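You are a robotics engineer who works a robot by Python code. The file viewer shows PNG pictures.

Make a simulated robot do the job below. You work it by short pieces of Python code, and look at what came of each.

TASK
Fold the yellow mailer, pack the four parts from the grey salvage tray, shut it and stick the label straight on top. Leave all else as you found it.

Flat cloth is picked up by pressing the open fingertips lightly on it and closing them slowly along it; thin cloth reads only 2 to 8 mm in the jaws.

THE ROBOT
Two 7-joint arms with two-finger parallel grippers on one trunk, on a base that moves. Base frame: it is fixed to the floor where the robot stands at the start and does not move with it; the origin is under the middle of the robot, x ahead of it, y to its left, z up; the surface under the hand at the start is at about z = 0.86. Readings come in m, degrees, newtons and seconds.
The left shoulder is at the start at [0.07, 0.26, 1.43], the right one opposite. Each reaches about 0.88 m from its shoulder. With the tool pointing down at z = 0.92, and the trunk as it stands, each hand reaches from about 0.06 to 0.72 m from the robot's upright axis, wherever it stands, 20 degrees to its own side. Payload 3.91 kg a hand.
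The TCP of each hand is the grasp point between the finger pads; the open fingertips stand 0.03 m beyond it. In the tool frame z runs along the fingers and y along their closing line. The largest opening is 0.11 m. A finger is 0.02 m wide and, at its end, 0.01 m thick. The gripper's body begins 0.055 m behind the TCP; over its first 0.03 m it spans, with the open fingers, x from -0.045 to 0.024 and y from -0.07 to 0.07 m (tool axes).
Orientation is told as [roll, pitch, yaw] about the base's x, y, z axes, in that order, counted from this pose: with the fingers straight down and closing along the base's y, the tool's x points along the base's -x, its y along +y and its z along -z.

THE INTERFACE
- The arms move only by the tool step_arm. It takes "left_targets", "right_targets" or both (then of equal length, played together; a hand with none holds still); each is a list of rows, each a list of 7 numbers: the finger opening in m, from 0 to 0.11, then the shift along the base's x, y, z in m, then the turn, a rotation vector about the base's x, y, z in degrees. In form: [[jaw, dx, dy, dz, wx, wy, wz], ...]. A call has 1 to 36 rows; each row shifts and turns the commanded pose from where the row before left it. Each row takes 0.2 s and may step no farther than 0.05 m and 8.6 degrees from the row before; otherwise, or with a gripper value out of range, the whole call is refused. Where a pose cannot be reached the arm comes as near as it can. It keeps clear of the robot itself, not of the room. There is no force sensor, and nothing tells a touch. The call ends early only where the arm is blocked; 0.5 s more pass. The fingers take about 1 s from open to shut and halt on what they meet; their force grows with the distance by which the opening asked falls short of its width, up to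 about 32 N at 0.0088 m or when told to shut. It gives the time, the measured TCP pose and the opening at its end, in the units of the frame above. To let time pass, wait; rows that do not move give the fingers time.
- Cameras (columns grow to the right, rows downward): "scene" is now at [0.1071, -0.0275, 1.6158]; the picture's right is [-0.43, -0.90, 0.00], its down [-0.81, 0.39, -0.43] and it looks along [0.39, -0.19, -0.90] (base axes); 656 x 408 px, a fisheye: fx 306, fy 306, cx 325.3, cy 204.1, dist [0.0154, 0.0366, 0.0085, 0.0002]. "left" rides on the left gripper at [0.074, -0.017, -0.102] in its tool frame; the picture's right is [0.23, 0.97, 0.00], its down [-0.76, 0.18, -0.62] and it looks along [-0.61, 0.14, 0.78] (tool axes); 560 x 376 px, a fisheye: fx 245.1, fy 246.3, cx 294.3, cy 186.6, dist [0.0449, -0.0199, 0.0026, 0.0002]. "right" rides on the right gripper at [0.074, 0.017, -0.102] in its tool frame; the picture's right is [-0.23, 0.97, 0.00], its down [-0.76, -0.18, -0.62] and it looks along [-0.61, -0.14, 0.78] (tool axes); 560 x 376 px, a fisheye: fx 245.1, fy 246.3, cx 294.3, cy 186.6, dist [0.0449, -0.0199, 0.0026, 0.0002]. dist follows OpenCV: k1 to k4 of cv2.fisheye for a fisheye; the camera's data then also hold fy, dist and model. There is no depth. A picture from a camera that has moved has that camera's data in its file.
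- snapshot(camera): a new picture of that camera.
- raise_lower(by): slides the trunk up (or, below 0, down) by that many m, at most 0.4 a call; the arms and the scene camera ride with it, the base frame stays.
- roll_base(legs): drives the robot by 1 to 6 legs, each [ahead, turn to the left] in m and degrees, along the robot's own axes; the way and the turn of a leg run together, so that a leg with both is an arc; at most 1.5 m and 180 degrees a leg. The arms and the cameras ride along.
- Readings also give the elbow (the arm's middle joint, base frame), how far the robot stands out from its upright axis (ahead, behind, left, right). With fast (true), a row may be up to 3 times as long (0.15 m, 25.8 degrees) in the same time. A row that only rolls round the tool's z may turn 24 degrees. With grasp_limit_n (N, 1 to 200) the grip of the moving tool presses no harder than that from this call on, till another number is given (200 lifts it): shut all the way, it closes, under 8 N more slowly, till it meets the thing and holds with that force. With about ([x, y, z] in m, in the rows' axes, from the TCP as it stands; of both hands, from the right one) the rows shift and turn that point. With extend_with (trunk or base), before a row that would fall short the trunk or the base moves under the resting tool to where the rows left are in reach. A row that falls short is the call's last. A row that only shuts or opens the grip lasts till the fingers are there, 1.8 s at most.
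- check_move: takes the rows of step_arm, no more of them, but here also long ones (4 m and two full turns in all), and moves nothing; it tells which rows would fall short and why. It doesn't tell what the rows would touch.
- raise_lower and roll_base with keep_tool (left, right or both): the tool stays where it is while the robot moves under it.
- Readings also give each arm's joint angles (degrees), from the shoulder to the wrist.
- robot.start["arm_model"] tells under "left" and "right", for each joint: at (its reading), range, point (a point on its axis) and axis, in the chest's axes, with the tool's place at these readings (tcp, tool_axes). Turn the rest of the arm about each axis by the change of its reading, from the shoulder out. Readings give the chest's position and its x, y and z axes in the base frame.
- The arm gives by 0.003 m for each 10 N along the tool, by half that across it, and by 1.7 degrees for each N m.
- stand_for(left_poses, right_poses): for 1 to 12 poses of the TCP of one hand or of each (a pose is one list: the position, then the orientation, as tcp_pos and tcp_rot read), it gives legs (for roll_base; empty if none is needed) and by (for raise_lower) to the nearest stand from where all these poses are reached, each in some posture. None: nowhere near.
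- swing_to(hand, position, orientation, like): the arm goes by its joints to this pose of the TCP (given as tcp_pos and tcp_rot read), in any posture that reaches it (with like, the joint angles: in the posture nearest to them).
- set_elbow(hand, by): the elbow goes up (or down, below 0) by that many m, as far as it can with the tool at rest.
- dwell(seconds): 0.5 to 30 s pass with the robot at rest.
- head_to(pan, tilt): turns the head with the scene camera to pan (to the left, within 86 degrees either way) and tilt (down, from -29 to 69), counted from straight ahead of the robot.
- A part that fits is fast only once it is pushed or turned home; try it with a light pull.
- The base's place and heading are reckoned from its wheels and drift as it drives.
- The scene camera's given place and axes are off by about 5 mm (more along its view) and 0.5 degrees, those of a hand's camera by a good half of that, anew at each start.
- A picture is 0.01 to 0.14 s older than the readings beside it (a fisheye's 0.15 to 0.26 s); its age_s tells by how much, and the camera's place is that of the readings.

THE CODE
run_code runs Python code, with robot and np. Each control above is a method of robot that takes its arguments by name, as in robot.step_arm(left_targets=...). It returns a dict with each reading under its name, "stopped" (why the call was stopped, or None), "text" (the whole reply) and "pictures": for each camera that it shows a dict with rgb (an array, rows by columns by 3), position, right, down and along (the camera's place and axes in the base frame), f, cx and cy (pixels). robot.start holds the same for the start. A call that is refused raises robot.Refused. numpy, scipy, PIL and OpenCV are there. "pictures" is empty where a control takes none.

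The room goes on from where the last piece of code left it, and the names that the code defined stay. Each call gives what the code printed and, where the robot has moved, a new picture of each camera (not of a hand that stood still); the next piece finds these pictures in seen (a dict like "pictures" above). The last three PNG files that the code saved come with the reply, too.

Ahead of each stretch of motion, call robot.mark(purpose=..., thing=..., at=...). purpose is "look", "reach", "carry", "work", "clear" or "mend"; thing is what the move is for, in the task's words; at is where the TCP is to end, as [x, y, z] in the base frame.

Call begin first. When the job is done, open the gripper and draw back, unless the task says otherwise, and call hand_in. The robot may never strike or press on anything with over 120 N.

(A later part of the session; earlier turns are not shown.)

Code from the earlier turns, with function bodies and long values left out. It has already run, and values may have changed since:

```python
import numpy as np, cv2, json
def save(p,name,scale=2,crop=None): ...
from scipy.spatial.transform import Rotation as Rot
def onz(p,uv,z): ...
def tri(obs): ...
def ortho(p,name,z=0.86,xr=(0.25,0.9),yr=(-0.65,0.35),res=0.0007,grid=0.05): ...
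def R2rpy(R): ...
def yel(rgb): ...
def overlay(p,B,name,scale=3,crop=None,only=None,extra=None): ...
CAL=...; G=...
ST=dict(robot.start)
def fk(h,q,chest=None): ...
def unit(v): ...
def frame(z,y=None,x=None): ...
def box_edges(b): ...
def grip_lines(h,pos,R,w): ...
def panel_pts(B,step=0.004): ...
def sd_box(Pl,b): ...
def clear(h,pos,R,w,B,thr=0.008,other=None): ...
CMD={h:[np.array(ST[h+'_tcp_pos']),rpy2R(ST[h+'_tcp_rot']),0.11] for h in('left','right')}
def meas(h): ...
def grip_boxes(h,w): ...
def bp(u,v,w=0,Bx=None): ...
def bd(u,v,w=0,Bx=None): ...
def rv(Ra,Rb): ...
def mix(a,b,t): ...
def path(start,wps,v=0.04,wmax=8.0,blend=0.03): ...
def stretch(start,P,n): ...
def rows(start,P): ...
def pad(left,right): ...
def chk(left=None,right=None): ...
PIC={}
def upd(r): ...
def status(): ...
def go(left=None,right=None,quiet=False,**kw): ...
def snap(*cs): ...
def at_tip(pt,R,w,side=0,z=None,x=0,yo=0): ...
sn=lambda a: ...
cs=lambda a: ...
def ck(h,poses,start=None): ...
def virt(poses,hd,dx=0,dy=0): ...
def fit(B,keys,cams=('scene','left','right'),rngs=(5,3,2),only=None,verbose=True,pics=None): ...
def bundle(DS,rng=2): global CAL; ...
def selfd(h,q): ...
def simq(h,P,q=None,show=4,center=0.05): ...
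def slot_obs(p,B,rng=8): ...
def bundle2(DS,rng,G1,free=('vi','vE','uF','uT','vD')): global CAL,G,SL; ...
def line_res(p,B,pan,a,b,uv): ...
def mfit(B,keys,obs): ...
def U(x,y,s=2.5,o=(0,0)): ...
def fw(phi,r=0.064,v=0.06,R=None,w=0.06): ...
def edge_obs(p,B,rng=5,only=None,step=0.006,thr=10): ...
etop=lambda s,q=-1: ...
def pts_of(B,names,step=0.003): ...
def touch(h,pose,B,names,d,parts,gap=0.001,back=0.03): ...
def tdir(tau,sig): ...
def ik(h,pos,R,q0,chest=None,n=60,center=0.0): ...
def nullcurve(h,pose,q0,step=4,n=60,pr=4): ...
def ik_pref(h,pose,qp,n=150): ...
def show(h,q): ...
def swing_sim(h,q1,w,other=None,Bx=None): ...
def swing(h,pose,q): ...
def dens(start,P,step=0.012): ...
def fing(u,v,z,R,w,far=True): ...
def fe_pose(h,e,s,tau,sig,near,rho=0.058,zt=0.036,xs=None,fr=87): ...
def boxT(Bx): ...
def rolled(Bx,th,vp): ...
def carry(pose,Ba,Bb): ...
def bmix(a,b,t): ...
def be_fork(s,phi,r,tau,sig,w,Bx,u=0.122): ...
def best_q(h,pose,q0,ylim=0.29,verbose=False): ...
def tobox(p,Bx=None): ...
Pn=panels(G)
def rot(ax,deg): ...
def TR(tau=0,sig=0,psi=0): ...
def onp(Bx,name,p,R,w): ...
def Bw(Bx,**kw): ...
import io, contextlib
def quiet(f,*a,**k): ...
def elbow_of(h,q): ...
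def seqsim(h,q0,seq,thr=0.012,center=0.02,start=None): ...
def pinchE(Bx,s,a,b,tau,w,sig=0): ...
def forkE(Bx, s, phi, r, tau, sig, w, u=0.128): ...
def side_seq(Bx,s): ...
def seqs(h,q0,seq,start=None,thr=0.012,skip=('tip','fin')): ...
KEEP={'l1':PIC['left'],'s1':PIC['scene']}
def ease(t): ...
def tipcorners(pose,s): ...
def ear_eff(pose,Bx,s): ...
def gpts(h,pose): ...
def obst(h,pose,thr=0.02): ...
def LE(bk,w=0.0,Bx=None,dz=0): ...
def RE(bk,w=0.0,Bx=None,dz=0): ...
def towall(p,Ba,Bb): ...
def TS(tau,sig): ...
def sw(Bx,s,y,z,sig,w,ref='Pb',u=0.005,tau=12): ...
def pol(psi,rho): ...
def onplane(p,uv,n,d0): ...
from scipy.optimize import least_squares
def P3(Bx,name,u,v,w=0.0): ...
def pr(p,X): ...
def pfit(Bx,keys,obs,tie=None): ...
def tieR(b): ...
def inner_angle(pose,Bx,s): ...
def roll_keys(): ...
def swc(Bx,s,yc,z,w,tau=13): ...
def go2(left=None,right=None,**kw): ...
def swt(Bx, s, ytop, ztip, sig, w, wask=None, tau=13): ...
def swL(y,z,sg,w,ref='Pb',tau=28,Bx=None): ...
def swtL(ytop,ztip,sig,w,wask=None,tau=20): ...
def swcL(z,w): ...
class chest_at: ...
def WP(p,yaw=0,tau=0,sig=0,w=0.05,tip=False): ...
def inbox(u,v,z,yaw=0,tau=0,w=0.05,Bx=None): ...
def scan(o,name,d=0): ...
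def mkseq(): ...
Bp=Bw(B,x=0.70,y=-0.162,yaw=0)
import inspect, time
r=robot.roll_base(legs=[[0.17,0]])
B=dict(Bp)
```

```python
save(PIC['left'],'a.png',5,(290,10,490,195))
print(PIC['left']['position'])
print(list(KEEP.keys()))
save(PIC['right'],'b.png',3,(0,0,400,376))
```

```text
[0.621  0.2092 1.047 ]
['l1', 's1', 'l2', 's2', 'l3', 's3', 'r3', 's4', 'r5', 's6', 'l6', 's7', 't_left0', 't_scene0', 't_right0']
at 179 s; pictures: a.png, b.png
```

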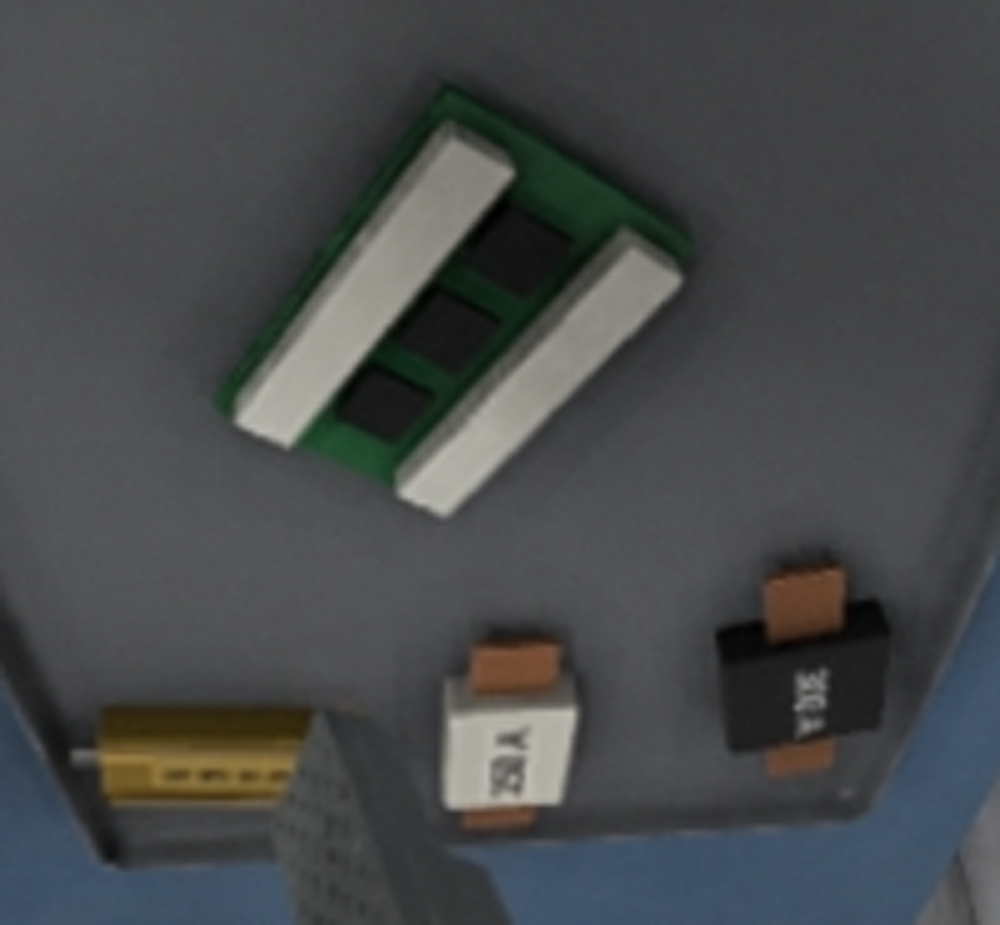

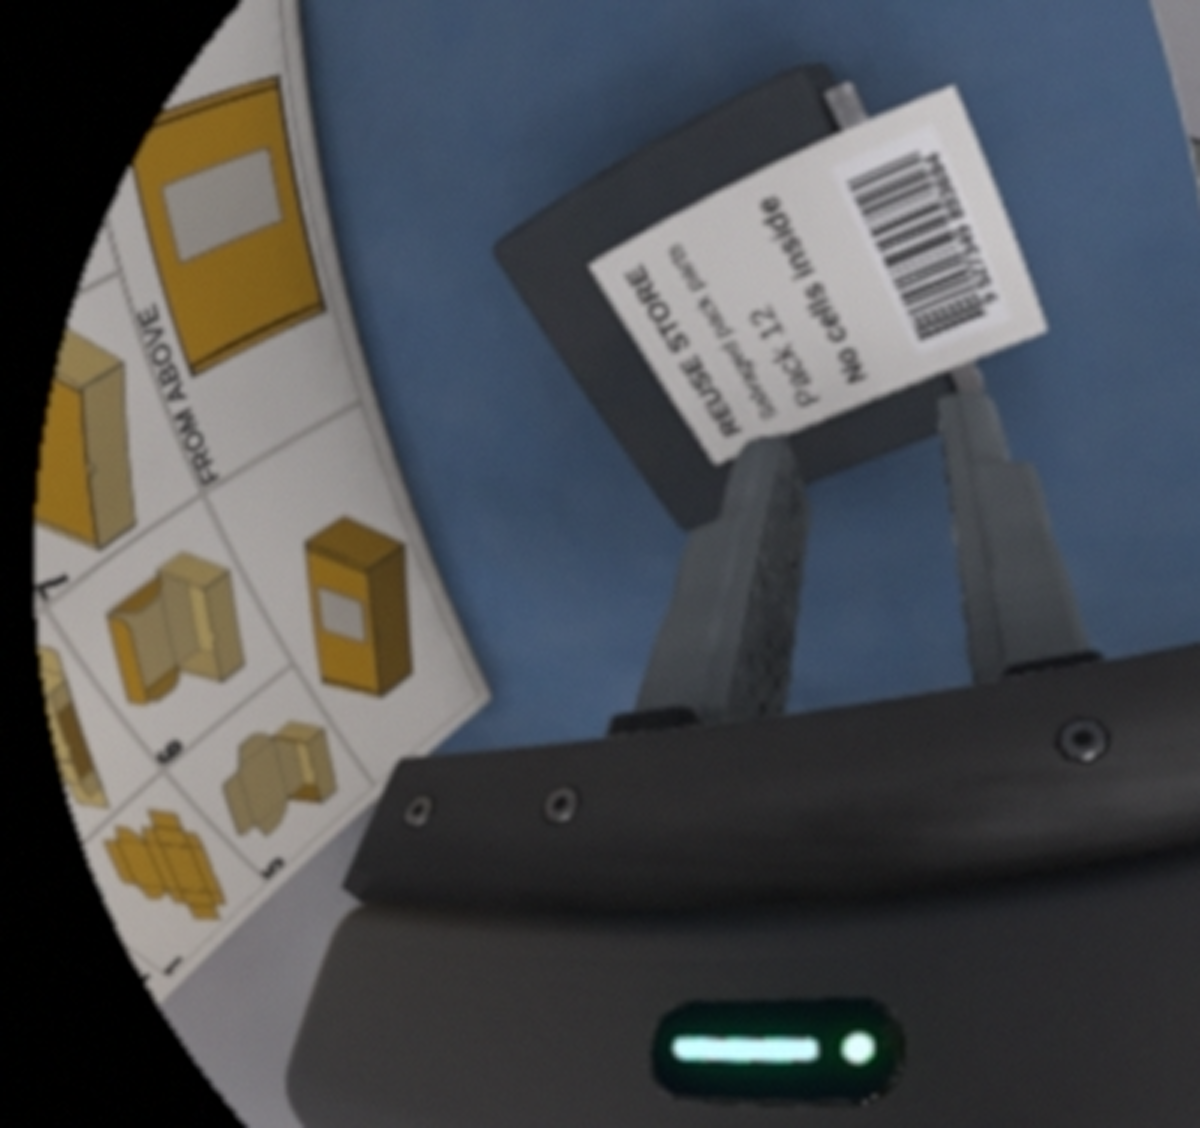

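```python
p=KEEP['t_left0']
def Z(u,v,o=(290,10),s=5): return (o[0]+u/s-0.5+0.0, o[1]+v/s-0.5+0.0)
brd=[Z(447,85),Z(698,245),Z(213,405)]
c1=[Z(452,135),Z(515,170),Z(288,450),Z(233,420)]
c2=[Z(625,243),Z(683,280),Z(445,518),Z(397,492)]
for z in (0.864,0.867): print('board',z,[onz(p,u,z)[:2].round(4) for u in brd])
for z in (0.872,0.876,0.88): print('conn',z,[onz(p,u,z)[:2].round(4) for u in c1+c2])
def model(x,z0):
    cx,cy,yaw,a,b,z1,ca,cb0,cb1=x
    e=np.array([cs(yaw),sn(yaw),0]); n=np.array([-sn(yaw),cs(yaw),0]); c=np.array([cx,cy,0])
    f=lambda s,t,z: c+s*e+t*n+np.array([0,0,z])
    return [f(-a,-b,z0),f(-a,b,z0),f(a,-b,z0), f(-ca,-cb1,z1),f(-ca,-cb0,z1),f(ca,-cb0,z1),f(ca,-cb1,z1), f(-ca,cb0,z1),f(-ca,cb1,z1),f(ca,cb1,z1),f(ca,cb0,z1)]
for z0 in (0.864,0.866,0.868):
    sol=least_squares(lambda x: (np.array([np.ravel(pr(p,X)) for X in model(x,z0)])-np.array(brd+c1+c2)).ravel(),[0.76,0.212,-44,0.037,0.025,0.876,0.034,0.012,0.023])
    print(z0,sol.x.round(4),np.abs(sol.fun).max().round(2))
# fuse and shunt top faces
fu=[Z(447,708),Z(579,703),Z(562,806),Z(446,810)]
sh=[Z(722,662),Z(890,630),Z(880,730),Z(728,753)]
for z in (0.876,0.88,0.884,0.888):
    print(z,'fuse',[onz(p,u,z)[:2].round(4) for u in fu],'shunt',[onz(p,u,z)[:2].round(4) for u in sh])
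print('fuse bottom near',[onz(p,Z(*u),0.863)[:2].round(4) for u in [(449,678),(574,672)]])
print('shunt bottom near',[onz(p,Z(*u),0.863)[:2].round(4) for u in [(716,630),(880,598)]])
```

```text
board 0.864 [array([0.7174, 0.2208]), array([0.7554, 0.2593]), array([0.7726, 0.1666])]
board 0.867 [array([0.7158, 0.2207]), array([0.7532, 0.2585]), array([0.7701, 0.1673])]
conn 0.872 [array([0.7218, 0.2195]), array([0.73  , 0.2282]), array([0.7805, 0.179 ]), array([0.7705, 0.171 ]), array([0.7472, 0.2446]), array([0.7564, 0.2543]), array([0.806 , 0.2055]), array([0.7966, 0.1972])]
conn 0.876 [array([0.7195, 0.2193]), array([0.7275, 0.2277]), array([0.7768, 0.1797]), array([0.7671, 0.1718]), array([0.7443, 0.2438]), array([0.7533, 0.2532]), array([0.8018, 0.2056]), array([0.7926, 0.1975])]
conn 0.88 [array([0.7172, 0.219 ]), array([0.7251, 0.2273]), array([0.7732, 0.1804]), array([0.7636, 0.1727]), array([0.7414, 0.243 ]), array([0.7502, 0.2522]), array([0.7975, 0.2057]), array([0.7885, 0.1977])]
0.864 [  0.764    0.2125 -44.6273   0.0389   0.0268   0.8715   0.0347   0.0121   0.0246] 0.95
0.866 [  0.7624   0.2125 -44.6273   0.0385   0.0266   0.8734   0.0343   0.0119   0.0243] 0.95
0.868 [  0.7609   0.2124 -44.6273   0.038    0.0263   0.8753   0.0339   0.0118   0.0241] 0.95
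0.876 fuse [array([0.8659, 0.1984]), array([0.8708, 0.2301]), array([0.9182, 0.2248]), array([0.9132, 0.1932])] shunt [array([0.8614, 0.2645]), array([0.8564, 0.3053]), array([0.8983, 0.3106]), array([0.9011, 0.2693])]
0.88 fuse [array([0.8602, 0.1986]), array([0.865 , 0.2296]), array([0.9113, 0.2244]), array([0.9064, 0.1936])] shunt [array([0.8558, 0.2632]), array([0.8509, 0.303 ]), array([0.8918, 0.3082]), array([0.8945, 0.2679])]
0.884 fuse [array([0.8545, 0.1989]), array([0.8592, 0.2291]), array([0.9043, 0.224 ]), array([0.8996, 0.1939])] shunt [array([0.8501, 0.2619]), array([0.8454, 0.3008]), array([0.8853, 0.3058]), array([0.888 , 0.2665])]
0.888 fuse [array([0.8488, 0.1991]), array([0.8533, 0.2286]), array([0.8974, 0.2237]), array([0.8927, 0.1943])] shunt [array([0.8445, 0.2606]), array([0.8399, 0.2985]), array([0.8788, 0.3035]), array([0.8814, 0.2651])]
fuse bottom near [array([0.8719, 0.1995]), array([0.8762, 0.2307])]
shunt bottom near [array([0.8664, 0.2662]), array([0.8612, 0.3076])]
at 179 s; pictures: none, as the robot has not moved
```

```python
save(KEEP['t_scene0'],'a.png',12,(100,180,195,240))
save(KEEP['t_left0'],'b.png',6,(300,115,490,195))
print(CAL)
```

```text
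{'scene': array([ 0.0032,  0.0018, -0.0009, -0.0074, -0.0053, -0.0045]), 'left': array([ 0.0011, -0.0017, -0.001 , -0.0012,  0.0026,  0.0073]), 'right': array([ 0.001 , -0.0013,  0.0008, -0.0013, -0.0019,  0.0043])}
at 179 s; pictures: a.png, b.png
```

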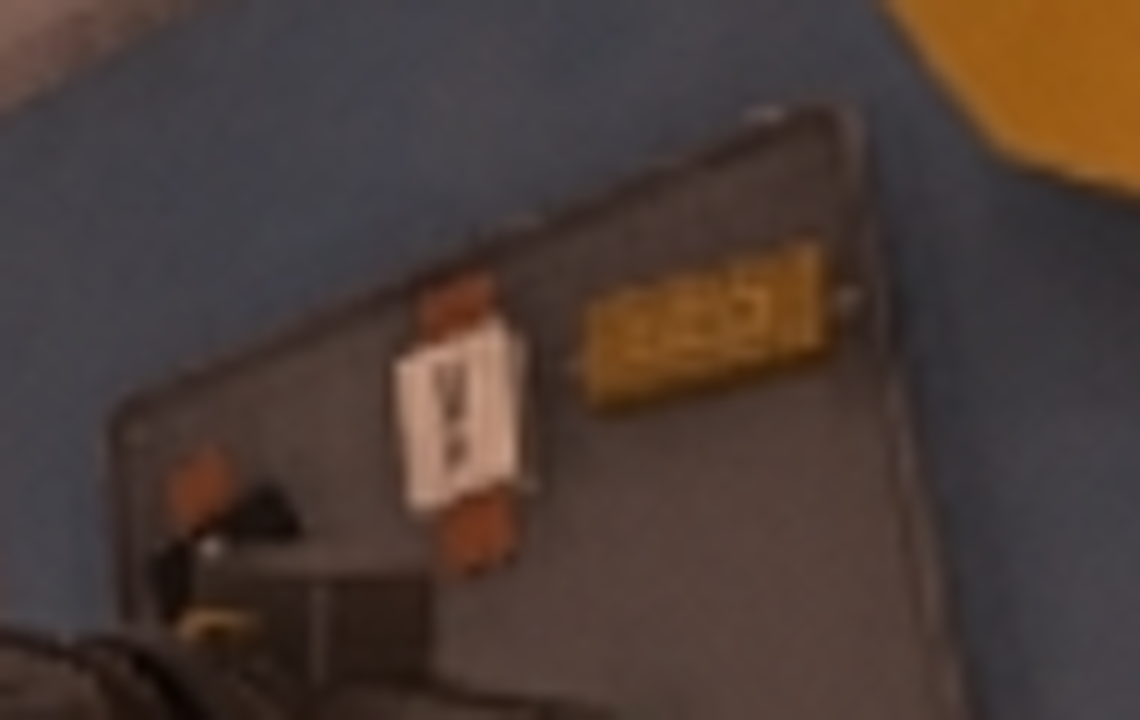

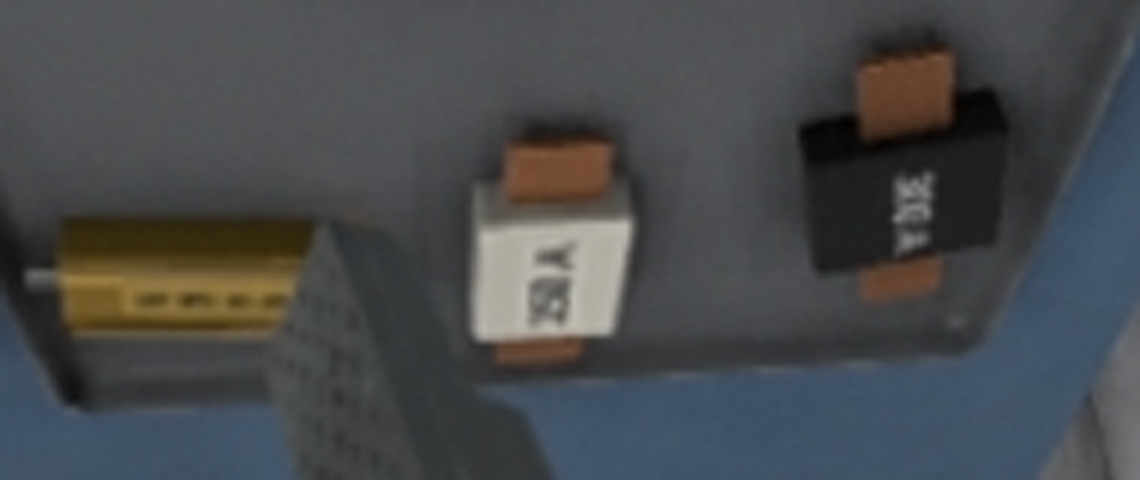

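```python
pL=KEEP['t_left0']; pS=KEEP['t_scene0']
ZL=lambda u,v: Z(u,v,(300,115),6); ZS=lambda u,v: Z(u,v,(100,180),12)
for nm,a,b in [('top far-left',(616,336),(394,358)),('top far-right',(474,341),(503,318)),('top near-left',(634,218),(412,514)),('top near-right',(476,226),(516,478)),('bot near-right',(474,183),(535,487)),('tab near-left',(611,143),(447,578)),('tab near-right',(505,146),(520,552)),('res stud',(28,278),(860,295)),('tray far-right',(68,408),(850,105)),('tray far-left',(972,348),(108,412))]:
    print(nm,tri([(pL,ZL(*a)),(pS,ZS(*b))]))
```

```text
top far-left (array([0.9128, 0.2249, 0.8789]), [array([0., 0.]), array([0., 0.])])
top far-right (array([0.9086, 0.193 , 0.8782]), [array([-0.2, -0.1]), array([-0.1, -0. ])])
top near-left (array([0.8674, 0.2294, 0.8792]), [array([-0.1, -0.1]), array([-0.1, -0. ])])
top near-right (array([0.8614, 0.1983, 0.8806]), [array([-0.1, -0.1]), array([-0., -0.])])
bot near-right (array([0.8647, 0.1989, 0.8682]), [array([0.1, 0.1]), array([0.1, 0. ])])
tab near-left (array([0.8489, 0.2261, 0.8744]), [array([-0.1, -0.1]), array([-0.1, -0. ])])
tab near-right (array([0.8471, 0.2059, 0.8728]), [array([-0.4, -0.4]), array([-0.2, -0.1])])
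res stud (array([0.8697, 0.1007, 0.8714]), [array([-0.3, -0.4]), array([-0.2, -0.1])])
tray far-right (array([0.9237, 0.09  , 0.873 ]), [array([-0.9, -1. ]), array([-0.6, -0.3])])
tray far-left (array([0.9459, 0.3146, 0.8741]), [array([0.1, 0. ]), array([ 0., -0.])])
at 179 s; pictures: none, as the robot has not moved
```

```python
pcb=np.array([0.7624,0.2125]); yP=-44.6
tauP=10
gP=WP([*pcb,0.8672],yP,tauP,0,0.075,tip=True)
aP=WP([*pcb,0.905],yP,tauP,0,0.075,tip=True)
print(gP[0],R2rpy(gP[1]))
P=path(CMD['left'],[aP,gP],v=0.035,blend=0.02)
print(len(P))
print(chk(left=P))
q=simq('left',P,show=2)
plP=inbox(0.025,-0.066,0.8672-0.0015,0,tauP,0.053)
print(plP[0], clear('left',*plP,B,0.012))
plo=[plP[0],plP[1],0.068]
print(clear('left',*plo,B,0.012))
print(tipcorners(gP,1))
```

```text
[0.7587 0.2162 0.8967] [ -0.  -10.  -44.6]
4
check 4 rows: every row is in reach
None
left 0 [   9   -3    8  106   43 -103  -84] e 0.0 0.0 self 0.008 elb [0.41 0.14 1.06]
left 2 [  14    1    9   91   38 -100  -87] e 0.0 0.0 self 0.011 elb [0.45 0.16 1.07]
left 3 [ 15  -2  13  85  37 -94 -91] e 0.0 0.0 self 0.02 elb [0.45 0.15 1.07]
[ 0.7198 -0.228   1.7565] []
[]
[array([0.7957, 0.2323, 0.8689]), array([0.8017, 0.2383, 0.8689]), array([0.7817, 0.2461, 0.8655]), array([0.7877, 0.2522, 0.8655])]
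at 179 s; pictures: scene
```

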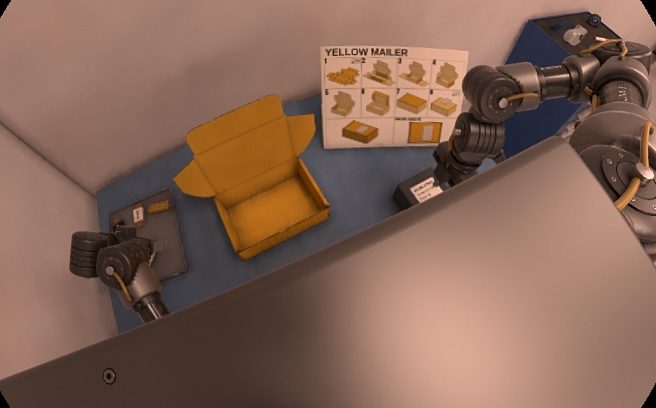

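```python
def wj(p,w): return [p[0].copy(),p[1].copy(),w]
def pclear(h,P,Bx,thr=0.01,sub=3,start=None):
    prev=start or P[0]; out=[]
    for i,p in enumerate(P):
        for k in range(1,sub+1):
            m=mix(prev,p,k/sub)
            c=clear(h,*m,Bx,thr)
            if c: out.append((i,k,c))
        prev=p
    return out
plP=inbox(0.025,-0.064,0.0048,0,tauP,0.053)
upP=WP([0.745,0.20,0.945],-35,15,0,0.053,tip=True)
viaP=WP([0.70,0.06,0.965],-12,18,0,0.053,tip=True)
abP=inbox(0.018,-0.064,0.10,0,12,0.053)
loP=inbox(0.025,-0.064,0.03,0,tauP,0.053)
Pc=path(wj(gP,0.053),[wj(aP,0.053),upP,viaP,abP,loP,plP],v=0.042,blend=0.03)
print(len(Pc))
q=simq('left',P,show=100)
print(q)
q2=simq('left',Pc,q=q,show=2)
for c in pclear('left',Pc,B,0.012): print(c)
print(clear('left',*wj(plP,0.068),B,0.012))
```

```text
15
left 0 [   9   -3    8  106   43 -103  -84] e 0.0 0.0 self 0.008 elb [0.41 0.14 1.06]
left 3 [ 15  -2  13  85  37 -94 -91] e 0.0 0.0 self 0.02 elb [0.45 0.15 1.07]
[ 14.8094  -2.2703  13.1489  85.2823  37.1522 -94.276  -90.8476]
left 0 [  14    2    7   93   40 -102  -86] e 0.0 0.0 self 0.009 elb [0.45 0.17 1.07]
left 1 [  11    3    4  102   42 -106  -77] e 0.0 0.0 self 0.003 elb [0.43 0.18 1.06]
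left 2 [   7    4   -4  109   44 -105  -63] e 0.0 0.0 self 0.003 elb [0.41 0.18 1.06]
left 3 [   5    7  -14  113   43 -104  -46] e 0.0 0.0 self -0.009 elb [0.39 0.2  1.06]
left 4 [   6   11  -26  116   42 -103  -27] e 0.0 0.0 self -0.014 elb [0.39 0.22 1.06]
left 5 [   9   14  -38  117   39 -103   -7] e 0.0 0.0 self -0.014 elb [0.41 0.23 1.07]
left 6 [  13   13  -45  114   36 -103    4] e 0.0 0.0 self -0.014 elb [0.44 0.22 1.07]
left 7 [  17   10  -50  110   34 -104   12] e 0.0 0.0 self -0.012 elb [0.46 0.19 1.07]
left 8 [  20    6  -53  105   33 -105   18] e 0.0 0.0 self -0.008 elb [0.47 0.16 1.08]
left 9 [  23    1  -56   99   32 -105   22] e 0.0 0.0 self -0.004 elb [0.49 0.13 1.09]
left 10 [  25   -5  -57   92   32 -104   26] e 0.0 0.0 self -0.0 elb [0.5  0.09 1.1 ]
left 11 [  27  -10  -58   84   32 -102   28] e 0.0 0.0 self 0.003 elb [0.5  0.06 1.11]
left 12 [ 27 -17 -56  73  31 -97  30] e 0.0 0.0 self 0.009 elb [0.5  0.02 1.12]
left 14 [ 24 -21 -47  56  23 -81  30] e 0.0 0.0 self 0.027 elb [ 0.48 -0.    1.12]
(14, 3, [('tip+', 'base', 3.2), ('tip-', 'base', 3.2), ('body', 'outR', 6.8), ('body', 'topR', 6.7), ('body', 'inR', 6.7), ('tip+', 'TABLE', 4.4), ('tip-', 'TABLE', 4.4)])
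[('tip+', 'base', 3.2), ('tip-', 'base', 3.2), ('body', 'outR', 6.8), ('fin-', 'topR', 7.6), ('car-', 'topR', 8.2), ('body', 'topR', 6.7), ('fin-', 'inR', 7.6), ('car-', 'inR', 8.2), ('body', 'inR', 6.7), ('fin-', 'beR', 10.9), ('tip+', 'TABLE', 4.4), ('tip-', 'TABLE', 4.4)]
at 179 s; pictures: none, as the robot has not moved
```

```python
def carryP(g,a,up,pl,w,yv=-12,tv=26,ta=20,v=0.042,xv=0.70,du=-0.004):
    # g grasp, a above, up lifted, pl place
    via=WP([xv,0.05,0.965],yv,tv,0,w,tip=True)
    return via
upP=WP([0.748,0.19,0.948],-35,21,0,0.053,tip=True)
viaP=WP([0.705,0.05,0.962],-12,28,0,0.053,tip=True)
abP=inbox(0.022,-0.058,0.095,0,20,0.053)
loP=inbox(0.025,-0.064,0.03,0,tauP+1,0.053)
Pc=path(wj(gP,0.053),[wj(aP,0.053),upP,viaP,abP,loP,plP],v=0.042,blend=0.03)
print(len(Pc))
q2=simq('left',Pc,q=q,show=1)
for c in pclear('left',Pc,B,0.015): print(c)
```

```text
15
left 0 [  14    1    8   93   39 -102  -87] e 0.0 0.0 self 0.01 elb [0.45 0.16 1.07]
left 1 [  11   -1   10  102   42 -103  -85] e 0.0 0.0 self 0.007 elb [0.43 0.15 1.06]
left 2 [   8   -3    7  109   45 -102  -79] e 0.0 0.0 self 0.009 elb [0.41 0.14 1.06]
left 3 [  3  -3  -3 114  48 -97 -66] e 0.0 0.0 self 0.014 elb [0.38 0.14 1.05]
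left 4 [  1   2 -16 117  49 -92 -48] e 0.0 0.0 self 0.006 elb [0.36 0.16 1.05]
left 5 [  3  13 -36 119  50 -90 -22] e 0.0 0.0 self 0.003 elb [0.38 0.22 1.06]
left 6 [ 12  18 -54 117  48 -91   1] e 0.0 0.0 self 0.001 elb [0.43 0.25 1.08]
left 7 [ 19  17 -62 113  47 -94  12] e 0.0 0.0 self 0.0 elb [0.46 0.23 1.08]
left 8 [ 23  12 -67 108  46 -96  19] e 0.0 0.0 self 0.002 elb [0.49 0.2  1.09]
left 9 [ 26   7 -69 102  45 -98  23] e 0.0 0.0 self 0.003 elb [0.5  0.17 1.09]
left 10 [ 28   1 -70  95  44 -98  26] e 0.0 0.0 self 0.005 elb [0.51 0.13 1.1 ]
left 11 [ 29  -6 -69  87  43 -97  28] e 0.0 0.0 self 0.007 elb [0.51 0.08 1.11]
left 12 [ 28 -13 -65  77  41 -94  28] e 0.0 0.0 self 0.011 elb [0.5  0.04 1.12]
left 13 [ 25 -19 -54  66  35 -88  25] e 0.0 0.0 self 0.016 elb [0.48 0.01 1.12]
left 14 [ 24 -22 -46  56  27 -80  27] e 0.0 0.0 self 0.026 elb [ 0.48 -0.01  1.12]
(14, 3, [('tip+', 'base', 3.2), ('tip-', 'base', 3.2), ('body', 'outR', 6.8), ('car-', 'topR', 13.9), ('body', 'topR', 6.7), ('car-', 'inR', 13.9), ('body', 'inR', 6.7), ('tip+', 'TABLE', 4.4), ('tip-', 'TABLE', 4.4)])
at 179 s; pictures: none, as the robot has not moved
```

```python
P=path(CMD['left'],[aP,gP],v=0.028,blend=0.02)
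P=P+[wj(gP,0.075),wj(gP,0.0)]
robot.mark(purpose='reach',thing='the circuit board on the salvage tray',at=[float(x) for x in gP[0]])
r=go(left=P,grasp_limit_n=15)
```

```text
NOTE ["left joints allow a turn about the tool's z of: [180.0, -300.0]"]
left [0.7621 0.2152 0.8952] [0.0, -10.0, -44.5] w 0.0514 err mm [ 3.4 -1.  -1.5] deg [-0.   0.   0.1] q [15.0, -2.6, 14.0, 84.9, 35.6, -93.7, -90.1] elb [0.4545, 0.1425, 1.0735]
right [ 0.4963 -0.5129  1.0411] [0.0, 0.2, 80.1] w 0.0303 err mm [ 1.8 -0.3  1.1] deg [0. 0. 0.] q [77.3, 72.3, -110.9, 137.2, -69.2, -26.5, 67.6] elb [0.4169, -0.7165, 1.3875]
t 182.5 chest [0.2447, -0.0966, 1.4302]
at 183 s; pictures: scene, left
```

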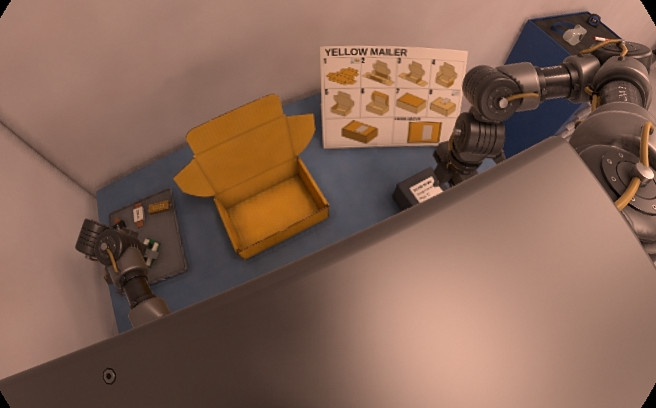

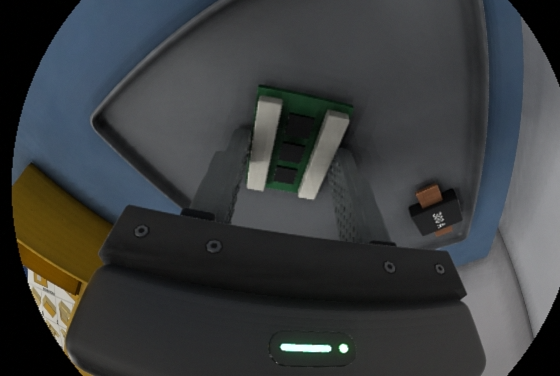

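```python
m=meas('left'); CMD['left'][0]=m[0].copy()
tipz=(m[0]+m[1][:,2]*0.03)[2]; print(tipz)
plP=inbox(0.025,-0.064,tipz+0.0007-B['z'],0,tauP,0.0)
aP2=WP([*pcb,0.90],yP,tauP+2,0,0.0,tip=True)
Pc=path(wj(CMD['left'],0.0),[aP2,wj(upP,0),wj(viaP,0),wj(abP,0),wj(loP,0)],v=0.04,blend=0.03)+path(wj(loP,0),[plP],v=0.014)+[plP]
print(len(Pc)); chk(left=Pc)
robot.mark(purpose='carry',thing='the circuit board into the yellow mailer',at=[float(x) for x in plP[0]])
r=go(left=Pc)
```

```text
0.8656557674096338
18
check 18 rows: left hand would fall short: row 14, 15, 16, 17 (row 14: the arm would meet the robot's body; short by 0.028 m and 4.0 degrees; another posture of the arm reaches the last pose; with extend_with the robot looks for a place from which the rows are in reach)
NOTE ["left hand out of reach, approached as far as the arm can: row 14 (row 14: the arm would meet the robot's body; short by 0.032 m and 4.0 degrees)", "left joints allow a turn about the tool's z of: [140.0, 0.0]"]
left [ 0.7095 -0.201   0.9796] [-0.1, -20.0, -0.8] w 0.0514 err mm [-10.3  25.   83.7] deg [ -0.2 -10.   -0.8] q [28.4, -9.5, -67.4, 81.9, 40.5, -95.9, 29.5] elb [0.5083, 0.0588, 1.1116]
right [ 0.4963 -0.5128  1.0412] [0.0, 0.2, 80.1] w 0.0303 err mm [ 1.8 -0.2  1.2] deg [0. 0. 0.] q [77.3, 72.2, -110.9, 137.2, -69.2, -26.5, 67.6] elb [0.4169, -0.7165, 1.3875]
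t 186.0 chest [0.2446, -0.0965, 1.4302]
at 186 s; pictures: scene, left
```

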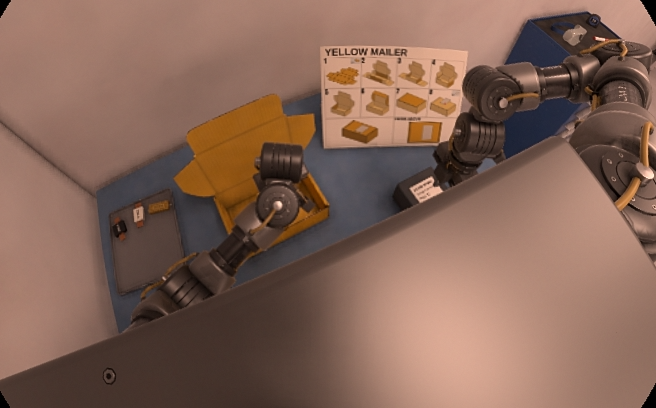

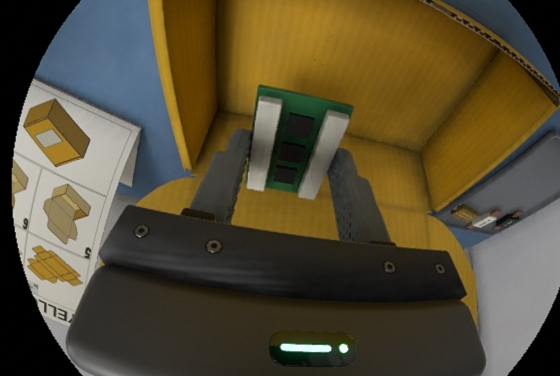

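```python
CMD['left']=meas('left'); CMD['left'][2]=0.0
qn=np.array(ST['left_joint angles'])
print('now'); nullcurve('left',CMD['left'],qn,step=4,n=20,pr=2)
qp=ik('left',plP[0],plP[1],qn)
print(qp)
print('place'); nullcurve('left',plP,qp[0] if isinstance(qp,tuple) else qp,step=4,n=24,pr=2)
```

```text
now
[ 25  -9 -51  84 -22 -96  76] self 0.017 elb [0.499 0.065 1.105]
[ 25  -9 -52  85 -16 -96  71] self 0.016 elb [0.499 0.067 1.104]
[ 25  -9 -54  85 -10 -96  66] self 0.016 elb [0.499 0.069 1.103]
[ 26  -8 -56  85  -3 -96  62] self 0.016 elb [0.5   0.07  1.103]
[ 26  -8 -58  85   3 -96  57] self 0.017 elb [0.501 0.071 1.104]
[ 26  -8 -60  85   9 -96  53] self 0.018 elb [0.502 0.07  1.104]
[ 27  -8 -61  85  16 -96  48] self 0.02 elb [0.503 0.07  1.105]
[ 27  -8 -63  84  22 -96  44] self 0.021 elb [0.504 0.068 1.106]
[ 27  -8 -65  84  28 -96  39] self 0.019 elb [0.506 0.066 1.108]
[ 28  -9 -66  83  34 -96  34] self 0.015 elb [0.507 0.063 1.109]
[ 29 -10 -68  82  44 -96  27] self 0.009 elb [0.509 0.058 1.112]
[ 29 -10 -70  81  50 -96  22] self 0.005 elb [0.511 0.054 1.114]
[ 29 -11 -71  79  56 -96  18] self 0.001 elb [0.512 0.049 1.117]
[ 30 -12 -72  78  62 -96  13] self -0.002 elb [0.513 0.043 1.119]
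[ 30 -13 -72  77  68 -96   7] self -0.004 elb [0.513 0.037 1.122]
[ 31 -14 -73  75  73 -96   2] self -0.005 elb [0.513 0.03  1.125]
[ 31 -15 -73  73  79 -96  -3] self -0.005 elb [0.513 0.023 1.128]
(array([ 23.6815, -22.    , -46.4723,  55.6609,  29.8514, -80.1702,  23.8161]), np.float64(3.7048090594167483e-06), np.float64(0.0003000572762184383))
place
[ 33 -16 -49  54 -37 -78  90] self 0.041 elb [0.533 0.024 1.141]
[ 31 -16 -48  55 -32 -80  84] self 0.039 elb [0.526 0.024 1.135]
[ 30 -16 -47  56 -27 -81  79] self 0.038 elb [0.519 0.024 1.131]
[ 29 -16 -47  57 -21 -81  73] self 0.036 elb [0.513 0.023 1.128]
[ 28 -16 -47  58 -16 -82  68] self 0.035 elb [0.507 0.022 1.125]
[ 27 -17 -47  59 -10 -82  62] self 0.034 elb [0.502 0.02  1.123]
[ 26 -17 -47  59  -4 -83  57] self 0.035 elb [0.497 0.018 1.121]
[ 26 -18 -47  59   2 -83  51] self 0.036 elb [0.493 0.015 1.12 ]
[ 25 -18 -48  59   7 -83  46] self 0.037 elb [0.489 0.011 1.12 ]
[ 25 -19 -48  58  13 -82  40] self 0.033 elb [0.486 0.006 1.12 ]
[ 24 -20 -47  58  19 -82  35] self 0.03 elb [0.482 0.001 1.121]
[ 24 -21 -47  57  24 -81  29] self 0.027 elb [ 0.479 -0.005  1.123]
at 186 s; pictures: none, as the robot has not moved
```

```python
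def ck(left=None,right=None,show=False):
    kw={}
    if left is not None: kw['left_targets']=[list(map(float,x)) for x in rows(CMD['left'],left)]
    if right is not None: kw['right_targets']=[list(map(float,x)) for x in rows(CMD['right'],right)]
    r=robot.check_move(**kw)
    t=[l for l in r['text'].split('\n') if 'check' in l]
    ok=any('every row is in reach' in l for l in t)
    if show: print(t)
    return ok,(t[0] if t else r['text'][:300])
zr=0.8657+0.0007-B['z']
for yaw in (0,-20,-45,-90,20):
    for (u,v) in [(0.025,-0.064),(0.025,-0.04),(0.025,-0.02),(0.025,0.0),(0.025,0.03)]:
        pl=inbox(u,v,zr,yaw,10,0.0); lo=inbox(u,v,zr+0.05,yaw,12,0.0)
        P=path(CMD['left'],[lo,pl],v=0.03,blend=0.02)
        ok,t=ck(left=P)
        print(yaw,u,v,ok,'' if ok else t[:170])
```

```text
0 0.025 -0.064 False left hand would fall short: row 1, 2, 3, 4 (row 1: the arm would meet the robot's body; short by 0.021 m and 4.0 degrees; another posture of the arm reaches the last pose
0 0.025 -0.04 False left hand would fall short: row 1, 2, 3 (row 1: the arm would meet the robot's body; short by 0.027 m and 6.0 degrees; another posture of the arm reaches the last pose; w
0 0.025 -0.02 False left hand would fall short: row 1, 2, 3 (row 1: the arm would meet the robot's body; short by 0.028 m and 6.0 degrees; another posture of the arm reaches the last pose; w
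0 0.025 0.0 False left hand would fall short: row 1, 2, 3, 4 (row 1: the arm would meet the robot's body; short by 0.011 m and 2.0 degrees; another posture of the arm reaches the last pose
0 0.025 0.03 False every row is in reach
-20 0.025 -0.064 False left hand would fall short: row 1, 2, 3 (row 1: the arm would meet the robot's body; short by 0.015 m and 8.0 degrees; another posture of the arm reaches the last pose; w
-20 0.025 -0.04 False left hand would fall short: row 1, 2, 3 (row 1: the arm would meet the robot's body; short by 0.011 m and 7.0 degrees; another posture of the arm reaches the last pose; w
-20 0.025 -0.02 False left hand would fall short: row 1, 2, 3 (row 1: the arm would meet the robot's body; short by 0.014 m and 7.0 degrees; another posture of the arm reaches the last pose; w
-20 0.025 0.0 False left hand would fall short: row 1, 2, 3 (row 1: the arm would meet the robot's body; short by 0.01 m and 4.0 degrees; another posture of the arm reaches the last pose; wi
-20 0.025 0.03 False every row is in reach
-45 0.025 -0.064 False left hand would fall short: row 1, 2, 3, 4, 5, 6 (row 1: the arm would meet the robot's body; short by 0.006 m and 7.0 degrees; another posture of the arm reaches the las
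-45 0.025 -0.04 False left hand would fall short: row 1, 2, 3, 4, 5, 6 (row 1: the arm would meet the robot's body; short by 0.005 m and 7.0 degrees; another posture of the arm reaches the las
-45 0.025 -0.02 False left hand would fall short: row 1, 2, 3, 4, 5, 6 (row 1: the arm would meet the robot's body; short by 0.003 m and 4.0 degrees; another posture of the arm reaches the las
-45 0.025 0.0 False left hand would fall short: row 2, 3, 4, 5, 6 (row 2: the arm would meet the robot's body; short by 0.01 m and 8.0 degrees; another posture of the arm reaches the last po
-45 0.025 0.03 False left hand would fall short: row 4, 5, 6, 7 (row 4: the arm would meet the robot's body; short by 0.015 m and 8.0 degrees; another posture of the arm reaches the last pose
-90 0.025 -0.064 False left hand would fall short: row 2, 3, 4, 5, 6, 7, 8, 9, 10, 11, 12 (row 2: the arm would meet the robot's body; short by 0.003 m and 7.0 degrees; another posture of the a
-90 0.025 -0.04 False left hand would fall short: row 2, 3, 4, 5, 6, 7, 8, 9, 10, 11, 12 (row 2: the arm would meet the robot's body; short by 0.001 m and 4.0 degrees; another posture of the a
-90 0.025 -0.02 False left hand would fall short: row 2, 3, 4, 5, 6, 7, 8, 9, 10, 11, 12 (row 2: the arm would meet the robot's body; short by 0.001 m and 3.0 degrees; another posture of the a
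-90 0.025 0.0 False left hand would fall short: row 3, 4, 5, 6, 7, 8, 9, 10, 11, 12 (row 3: the arm would meet the robot's body; short by 0.005 m and 8.0 degrees; another posture of the arm 
-90 0.025 0.03 False left hand would fall short: row 3, 4, 5, 6, 7, 8, 9, 10, 11, 12 (row 3: the arm would meet the robot's body; short by 0.007 m and 8.0 degrees; another posture of the arm 
20 0.025 -0.064 False left hand would fall short: row 1, 2, 3, 4 (row 1: the arm would meet the robot's body; short by 0.012 m and 7.0 degrees; the last pose is in reach with the trunk moved b
20 0.025 -0.04 False left hand would fall short: row 1, 2, 3, 4 (row 1: the arm would meet the robot's body; short by 0.009 m and 6.0 degrees; another posture of the arm reaches the last pose
20 0.025 -0.02 False left hand would fall short: row 2, 3, 4, 5 (row 2: the arm would meet the robot's body; short by 0.011 m and 7.0 degrees; another posture of the arm reaches the last pose
20 0.025 0.0 False left hand would fall short: row 3, 4, 5 (row 3: the arm would meet the robot's body; short by 0.009 m and 3.0 degrees; another posture of the arm reaches the last pose; w
20 0.025 0.03 False every row is in reach
at 186 s; pictures: scene
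```

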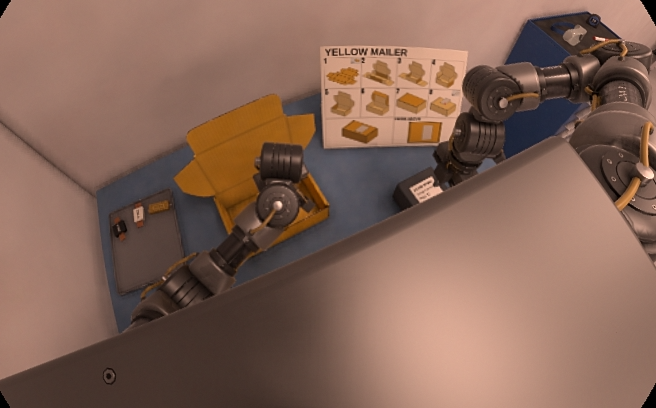

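```python
@contextlib.contextmanager
def stand_at(dyaw=0,fwd=0,dz=0):
    o=(ST['chest position'],ST['chest axes'])
    ax=np.array(ST['robot x, y, heading'][:2]+[0.0]); Rz_=rot([0,0,1],dyaw) if False else Rot.from_euler('z',dyaw,degrees=True).as_matrix()
    hd_=ST['robot x, y, heading'][2]+dyaw
    ST['chest position']=list(ax+Rz_@(np.array(o[0])-ax)+np.array([cs(hd_)*fwd,sn(hd_)*fwd,dz]))
    ST['chest axes']=[list(Rz_@np.array(a)) for a in o[1]]
    try: yield
    finally: ST['chest position'],ST['chest axes']=o
def track(h,start,P,q,sub=2):
    Q=[];prev=start
    for p in P:
        q=quiet(simq,h,[mix(prev,p,(k+1)/sub) for k in range(sub)],q=q)
        Q.append(np.array(q)); prev=p
    return np.array(Q)
def elbow(h,q):
    return elbow_of(h,q)
print(elbow('left',qn), ST['left_elbow'])
f_=fk('left',qn); print(type(f_),[np.shape(x) for x in f_])
with stand_at(-15): print(fk('left',qn)[0])
```

```text
(array([ 0.7115, -0.2017,  0.9804]), array([[-0.9392,  0.0143,  0.3431],
       [ 0.0127,  0.9999, -0.007 ],
       [-0.3432, -0.0022, -0.9393]]), array([[ 0.3245,  0.0874,  1.4303],
       [ 0.3285,  0.1596,  1.4303],
       [ 0.3806,  0.138 ,  1.3318],
       [ 0.5091,  0.0588,  1.1118],
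       [ 0.5866, -0.1615,  1.1283],
       [ 0.6464, -0.2003,  1.1589],
       [ 0.6652, -0.2007,  1.1072]]), array([[-0.055 , -0.9985,  0.0001],
       [ 0.8783, -0.0483,  0.4757],
       [-0.4594,  0.1907,  0.8675],
       [-0.8618, -0.3322, -0.3833],
       [-0.4245,  0.0587,  0.9035],
       [-0.4749, -0.8641, -0.167 ],
       [-0.3431,  0.007 ,  0.9393]])) [0.5083, 0.0588, 1.1116]
<class 'tuple'> [(3,), (3, 3), (7, 3), (7, 3)]
[ 0.6689 -0.3195  0.9804]
at 186 s; pictures: none, as the robot has not moved
```

```python
fuse=np.array([0.8876,0.2114]); yF=-6.0
shunt=np.array([0.868,0.286]); yS=2.0
res=np.array([0.882,0.142]); yR=-101.3
def cyc(c,yaw,tau,pl_uv,yp,tv=28):
    g=WP([*c,0.867],yaw,tau,0,0.05,tip=True); a=WP([*c,0.905],yaw,tau+1,0,0.05,tip=True)
    ym=(yaw+yp)/2
    up=WP([0.78,0.17,0.955],0.7*yaw+0.3*yp,max(tau,22) if abs(ym)<45 else tau+8,0,0.05,tip=True)
    via=WP([0.70,0.05,0.962],0.3*yaw+0.7*yp,tv if abs(ym)<45 else tau+12,0,0.05,tip=True)
    ab=inbox(pl_uv[0]-0.003,pl_uv[1]+0.005,0.095,yp,min(20,tau+8),0.05); lo=inbox(*pl_uv,0.03,yp,tau+1,0.05); pl=inbox(*pl_uv,0.005,yp,tau,0.05)
    return dict(g=g,a=a,up=up,via=via,ab=ab,lo=lo,pl=pl)
def summ(lab,Q):
    E=np.array([fk('left',q)[2][3] for q in Q]); sd=min(selfd('left',q) for q in Q)
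    print('  %-10s J2min %5.1f (J1 %3.0f) elb ymax %.3f zmin %.3f self %.3f maxstep %4.1f J4min %3.0f end'%(lab,Q[:,1].min(),Q[Q[:,1].argmin(),0],E[:,1].max(),E[:,2].min(),sd,np.abs(np.diff(Q,axis=0)).max() if len(Q)>1 else 0,Q[:,3].min()),Q[-1].round())
for dy in (-12,-17,-22):
    print('turn',dy)
    q=qn.copy()
    for k in range(1,7):
        with stand_at(dy*k/6): q=quiet(simq,'left',[CMD['left']],q=q)
    with stand_at(dy):
        cur=CMD['left']
        P=path(cur,[loP,plP],v=0.03); Q=track('left',cur,P,q); summ('put pcb',Q); q=Q[-1]; cur=plP; prev=dict(lo=loP,ab=abP)
        for nm,C in [('shunt',cyc(shunt,yS,15,(0.02,0.0),0)),('fuse',cyc(fuse,yF,15,(0.02,0.055),0)),('res',cyc(res,yR,5,(-0.04,0.03),-90))]:
            P=path(cur,[prev['lo'],prev['ab'],WP([0.70,0.05,0.962],-10 if nm!='res' else -30,28,0,0.05,tip=True),C['up'],C['a'],C['g']],v=0.04); Q=track('left',cur,P,q); summ('get '+nm,Q); q=Q[-1]; cur=C['g']
            P=path(cur,[C[k] for k in ('a','up','via','ab','lo','pl')],v=0.04); Q=track('left',cur,P,q); summ('put '+nm,Q); q=Q[-1]; cur=C['pl']; prev=C
```

```text
turn -12
  put pcb    J2min -10.0 (J1  20) elb ymax 0.057 zmin 1.092 self 0.012 maxstep  7.6 J4min  72 end [ 20. -10. -45.  72.  32. -88.  29.]
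  get shunt  J2min  -8.7 (J1  21) elb ymax 0.306 zmin 1.061 self -0.004 maxstep 22.4 J4min  74 end [ 25.   3.  40.  74.  42. -78. -65.]
  put shunt  J2min   2.2 (J1  16) elb ymax 0.325 zmin 1.061 self -0.004 maxstep 28.1 J4min  82 end [ 16.   2. -48.  87.  20. -89.  42.]
  get fuse   J2min   0.1 (J1  23) elb ymax 0.295 zmin 1.054 self -0.002 maxstep 27.2 J4min  75 end [ 23.   0.  31.  75.  34. -79. -56.]
  put fuse   J2min   1.9 (J1  20) elb ymax 0.318 zmin 1.055 self -0.003 maxstep 27.8 J4min  83 end [ 11.   7. -42.  95.  18. -90.  40.]
  get res    J2min -11.8 (J1  13) elb ymax 0.226 zmin 1.051 self -0.007 maxstep 40.5 J4min  66 end [  26.    5.   21.   66.   -0.  -94. -107.]
  put res    J2min -18.1 (J1   3) elb ymax 0.126 zmin 1.057 self -0.007 maxstep 11.2 J4min  74 end [  4.  -4. -27.  96.  13. -98. -60.]
turn -17
  put pcb    J2min  -5.7 (J1  19) elb ymax 0.064 zmin 1.083 self 0.011 maxstep  7.9 J4min  77 end [ 19.  -6. -44.  77.  36. -90.  28.]
  get shunt  J2min  -4.2 (J1  20) elb ymax 0.322 zmin 1.059 self -0.004 maxstep 26.5 J4min  78 end [ 23.   4.  47.  78.  44. -79. -69.]
  put shunt  J2min   6.3 (J1  13) elb ymax 0.332 zmin 1.058 self -0.004 maxstep 33.0 J4min  86 end [ 13.   6. -44.  92.  13. -91.  50.]
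  get fuse   J2min   1.1 (J1  22) elb ymax 0.304 zmin 1.055 self -0.001 maxstep 33.8 J4min  78 end [ 22.   1.  37.  78.  40. -80. -64.]
  put fuse   J2min   3.6 (J1  18) elb ymax 0.326 zmin 1.055 self -0.002 maxstep 32.9 J4min  86 end [  7.  11. -38.  99.  13. -90.  45.]
  get res    J2min -15.2 (J1  12) elb ymax 0.232 zmin 1.051 self -0.007 maxstep 51.0 J4min  71 end [  22.    7.   27.   71.    3.  -96. -111.]
  put res    J2min -19.4 (J1   2) elb ymax 0.117 zmin 1.053 self -0.007 maxstep 12.5 J4min  79 end [  1.  -3. -22. 100.  11. -99. -58.]
turn -22
  put pcb    J2min  -1.3 (J1  17) elb ymax 0.070 zmin 1.076 self 0.011 maxstep  8.4 J4min  82 end [ 17.  -1. -43.  82.  39. -92.  28.]
  get shunt  J2min   0.3 (J1  18) elb ymax 0.335 zmin 1.057 self -0.003 maxstep 32.2 J4min  80 end [ 21.   6.  54.  80.  46. -81. -73.]
  put shunt  J2min   7.2 (J1   3) elb ymax 0.331 zmin 1.056 self -0.004 maxstep 39.3 J4min  88 end [ 10.  10. -38.  97.   4. -91.  59.]
  get fuse   J2min   2.3 (J1  21) elb ymax 0.307 zmin 1.056 self -0.000 maxstep 42.6 J4min  81 end [ 21.   2.  44.  81.  46. -81. -72.]
  put fuse   J2min   5.3 (J1  16) elb ymax 0.328 zmin 1.055 self -0.001 maxstep 39.7 J4min  89 end [  3.  13. -32. 103.   6. -91.  52.]
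  get res    J2min -15.7 (J1  13) elb ymax 0.232 zmin 1.051 self -0.007 maxstep 46.6 J4min  76 end [  19.    8.   35.   76.   -1.  -98. -111.]
  put res    J2min -19.3 (J1   4) elb ymax 0.103 zmin 1.051 self -0.007 maxstep 13.5 J4min  83 end [ -2.  -1. -18. 104.  10. -99. -57.]
at 186 s; pictures: none, as the robot has not moved
```

```python
robot.mark(purpose='carry',thing='the circuit board into the yellow mailer',at=[float(x) for x in plP[0]])
r=robot.roll_base(legs=[[0,-16]],keep_tool='left')
print(r['text'][:1200]); upd(r)
```

```text
t: 189.4
left_tcp_pos: [0.7101, -0.2006, 0.9803]
left_tcp_rot: [0.2, -20.2, -0.6]
left_gripper_width: 0.0514
left_joint angles: [31.0, 7.5, -72.0, 96.7, 51.3, -104.8, 37.2]
left_elbow: [0.5912, 0.0818, 1.1117]
right_tcp_pos: [0.3738, -0.5649, 1.0396]
right_tcp_rot: [0.1, 0.1, 64.5]
right_gripper_width: 0.0303
right_joint angles: [76.8, 72.3, -110.2, 137.1, -69.5, -26.2, 67.3]
right_elbow: [0.2428, -0.7439, 1.3892]
trunk travel left (down, up): [-0.94, 0.0]
robot x, y, heading: [0.2451, -0.1003, -18.7]
stands out: [0.505, 0.284, 0.342, 0.683]
chest position: [0.2443, -0.097, 1.4302]
chest axes: [[0.9462, -0.3237, 0.0], [0.3237, 0.9462, 0.0004], [-0.0001, -0.0004, 1.0]]
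head pan, tilt: [-25.7, 64.4]
at 189 s; pictures: scene, right
```

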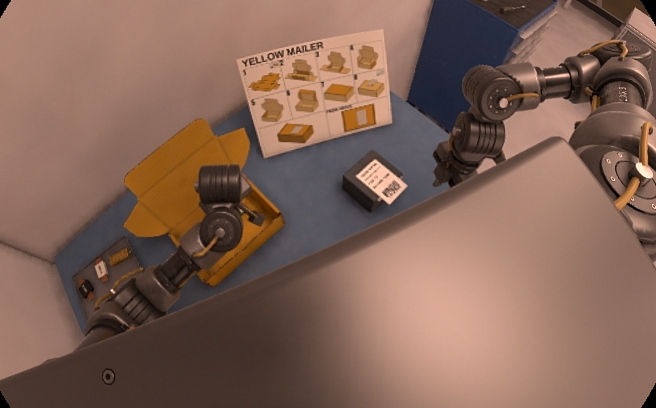

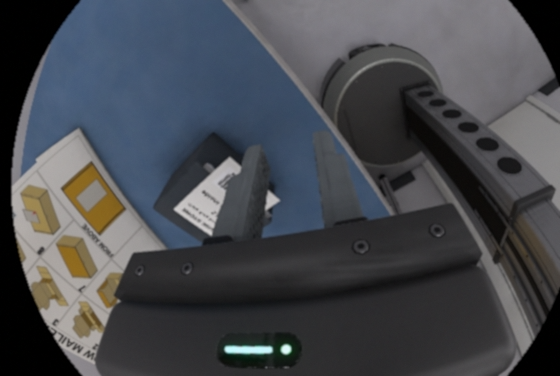

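```python
snap()
KEEP['t_right1']=PIC['right']; KEEP['t_scene1']=PIC['scene']
for h,w in (('left',0.0),('right',0.03)):
    CMD[h]=meas(h); CMD[h][2]=w
overlay(PIC['left'],B,'a.png',2)
overlay(PIC['scene'],B,'b.png',4,(110,105,300,300))
Bn=fit(B,['x','y','yaw'],cams=('scene',),rngs=(4,3,2))
print(Bn)
```

```text
{'scene': 135} med 0.47 {'x': 0.7046, 'y': -0.1593, 'yaw': 0.7455}
{'x': 0.7046087465189218, 'y': -0.1593476919022931, 'z': np.float64(0.8612866685442374), 'yaw': 0.7454656473559481, 'front': 87, 'feR': 86, 'feL': 89.5, 'beL': 90, 'back': 87, 'lid': -2.5, 'beR': 90, 'outR': 90, 'topR': 90, 'inR': 90, 'outL': 90, 'topL': 90, 'inL': 90}
at 189 s; pictures: a.png, b.png
```

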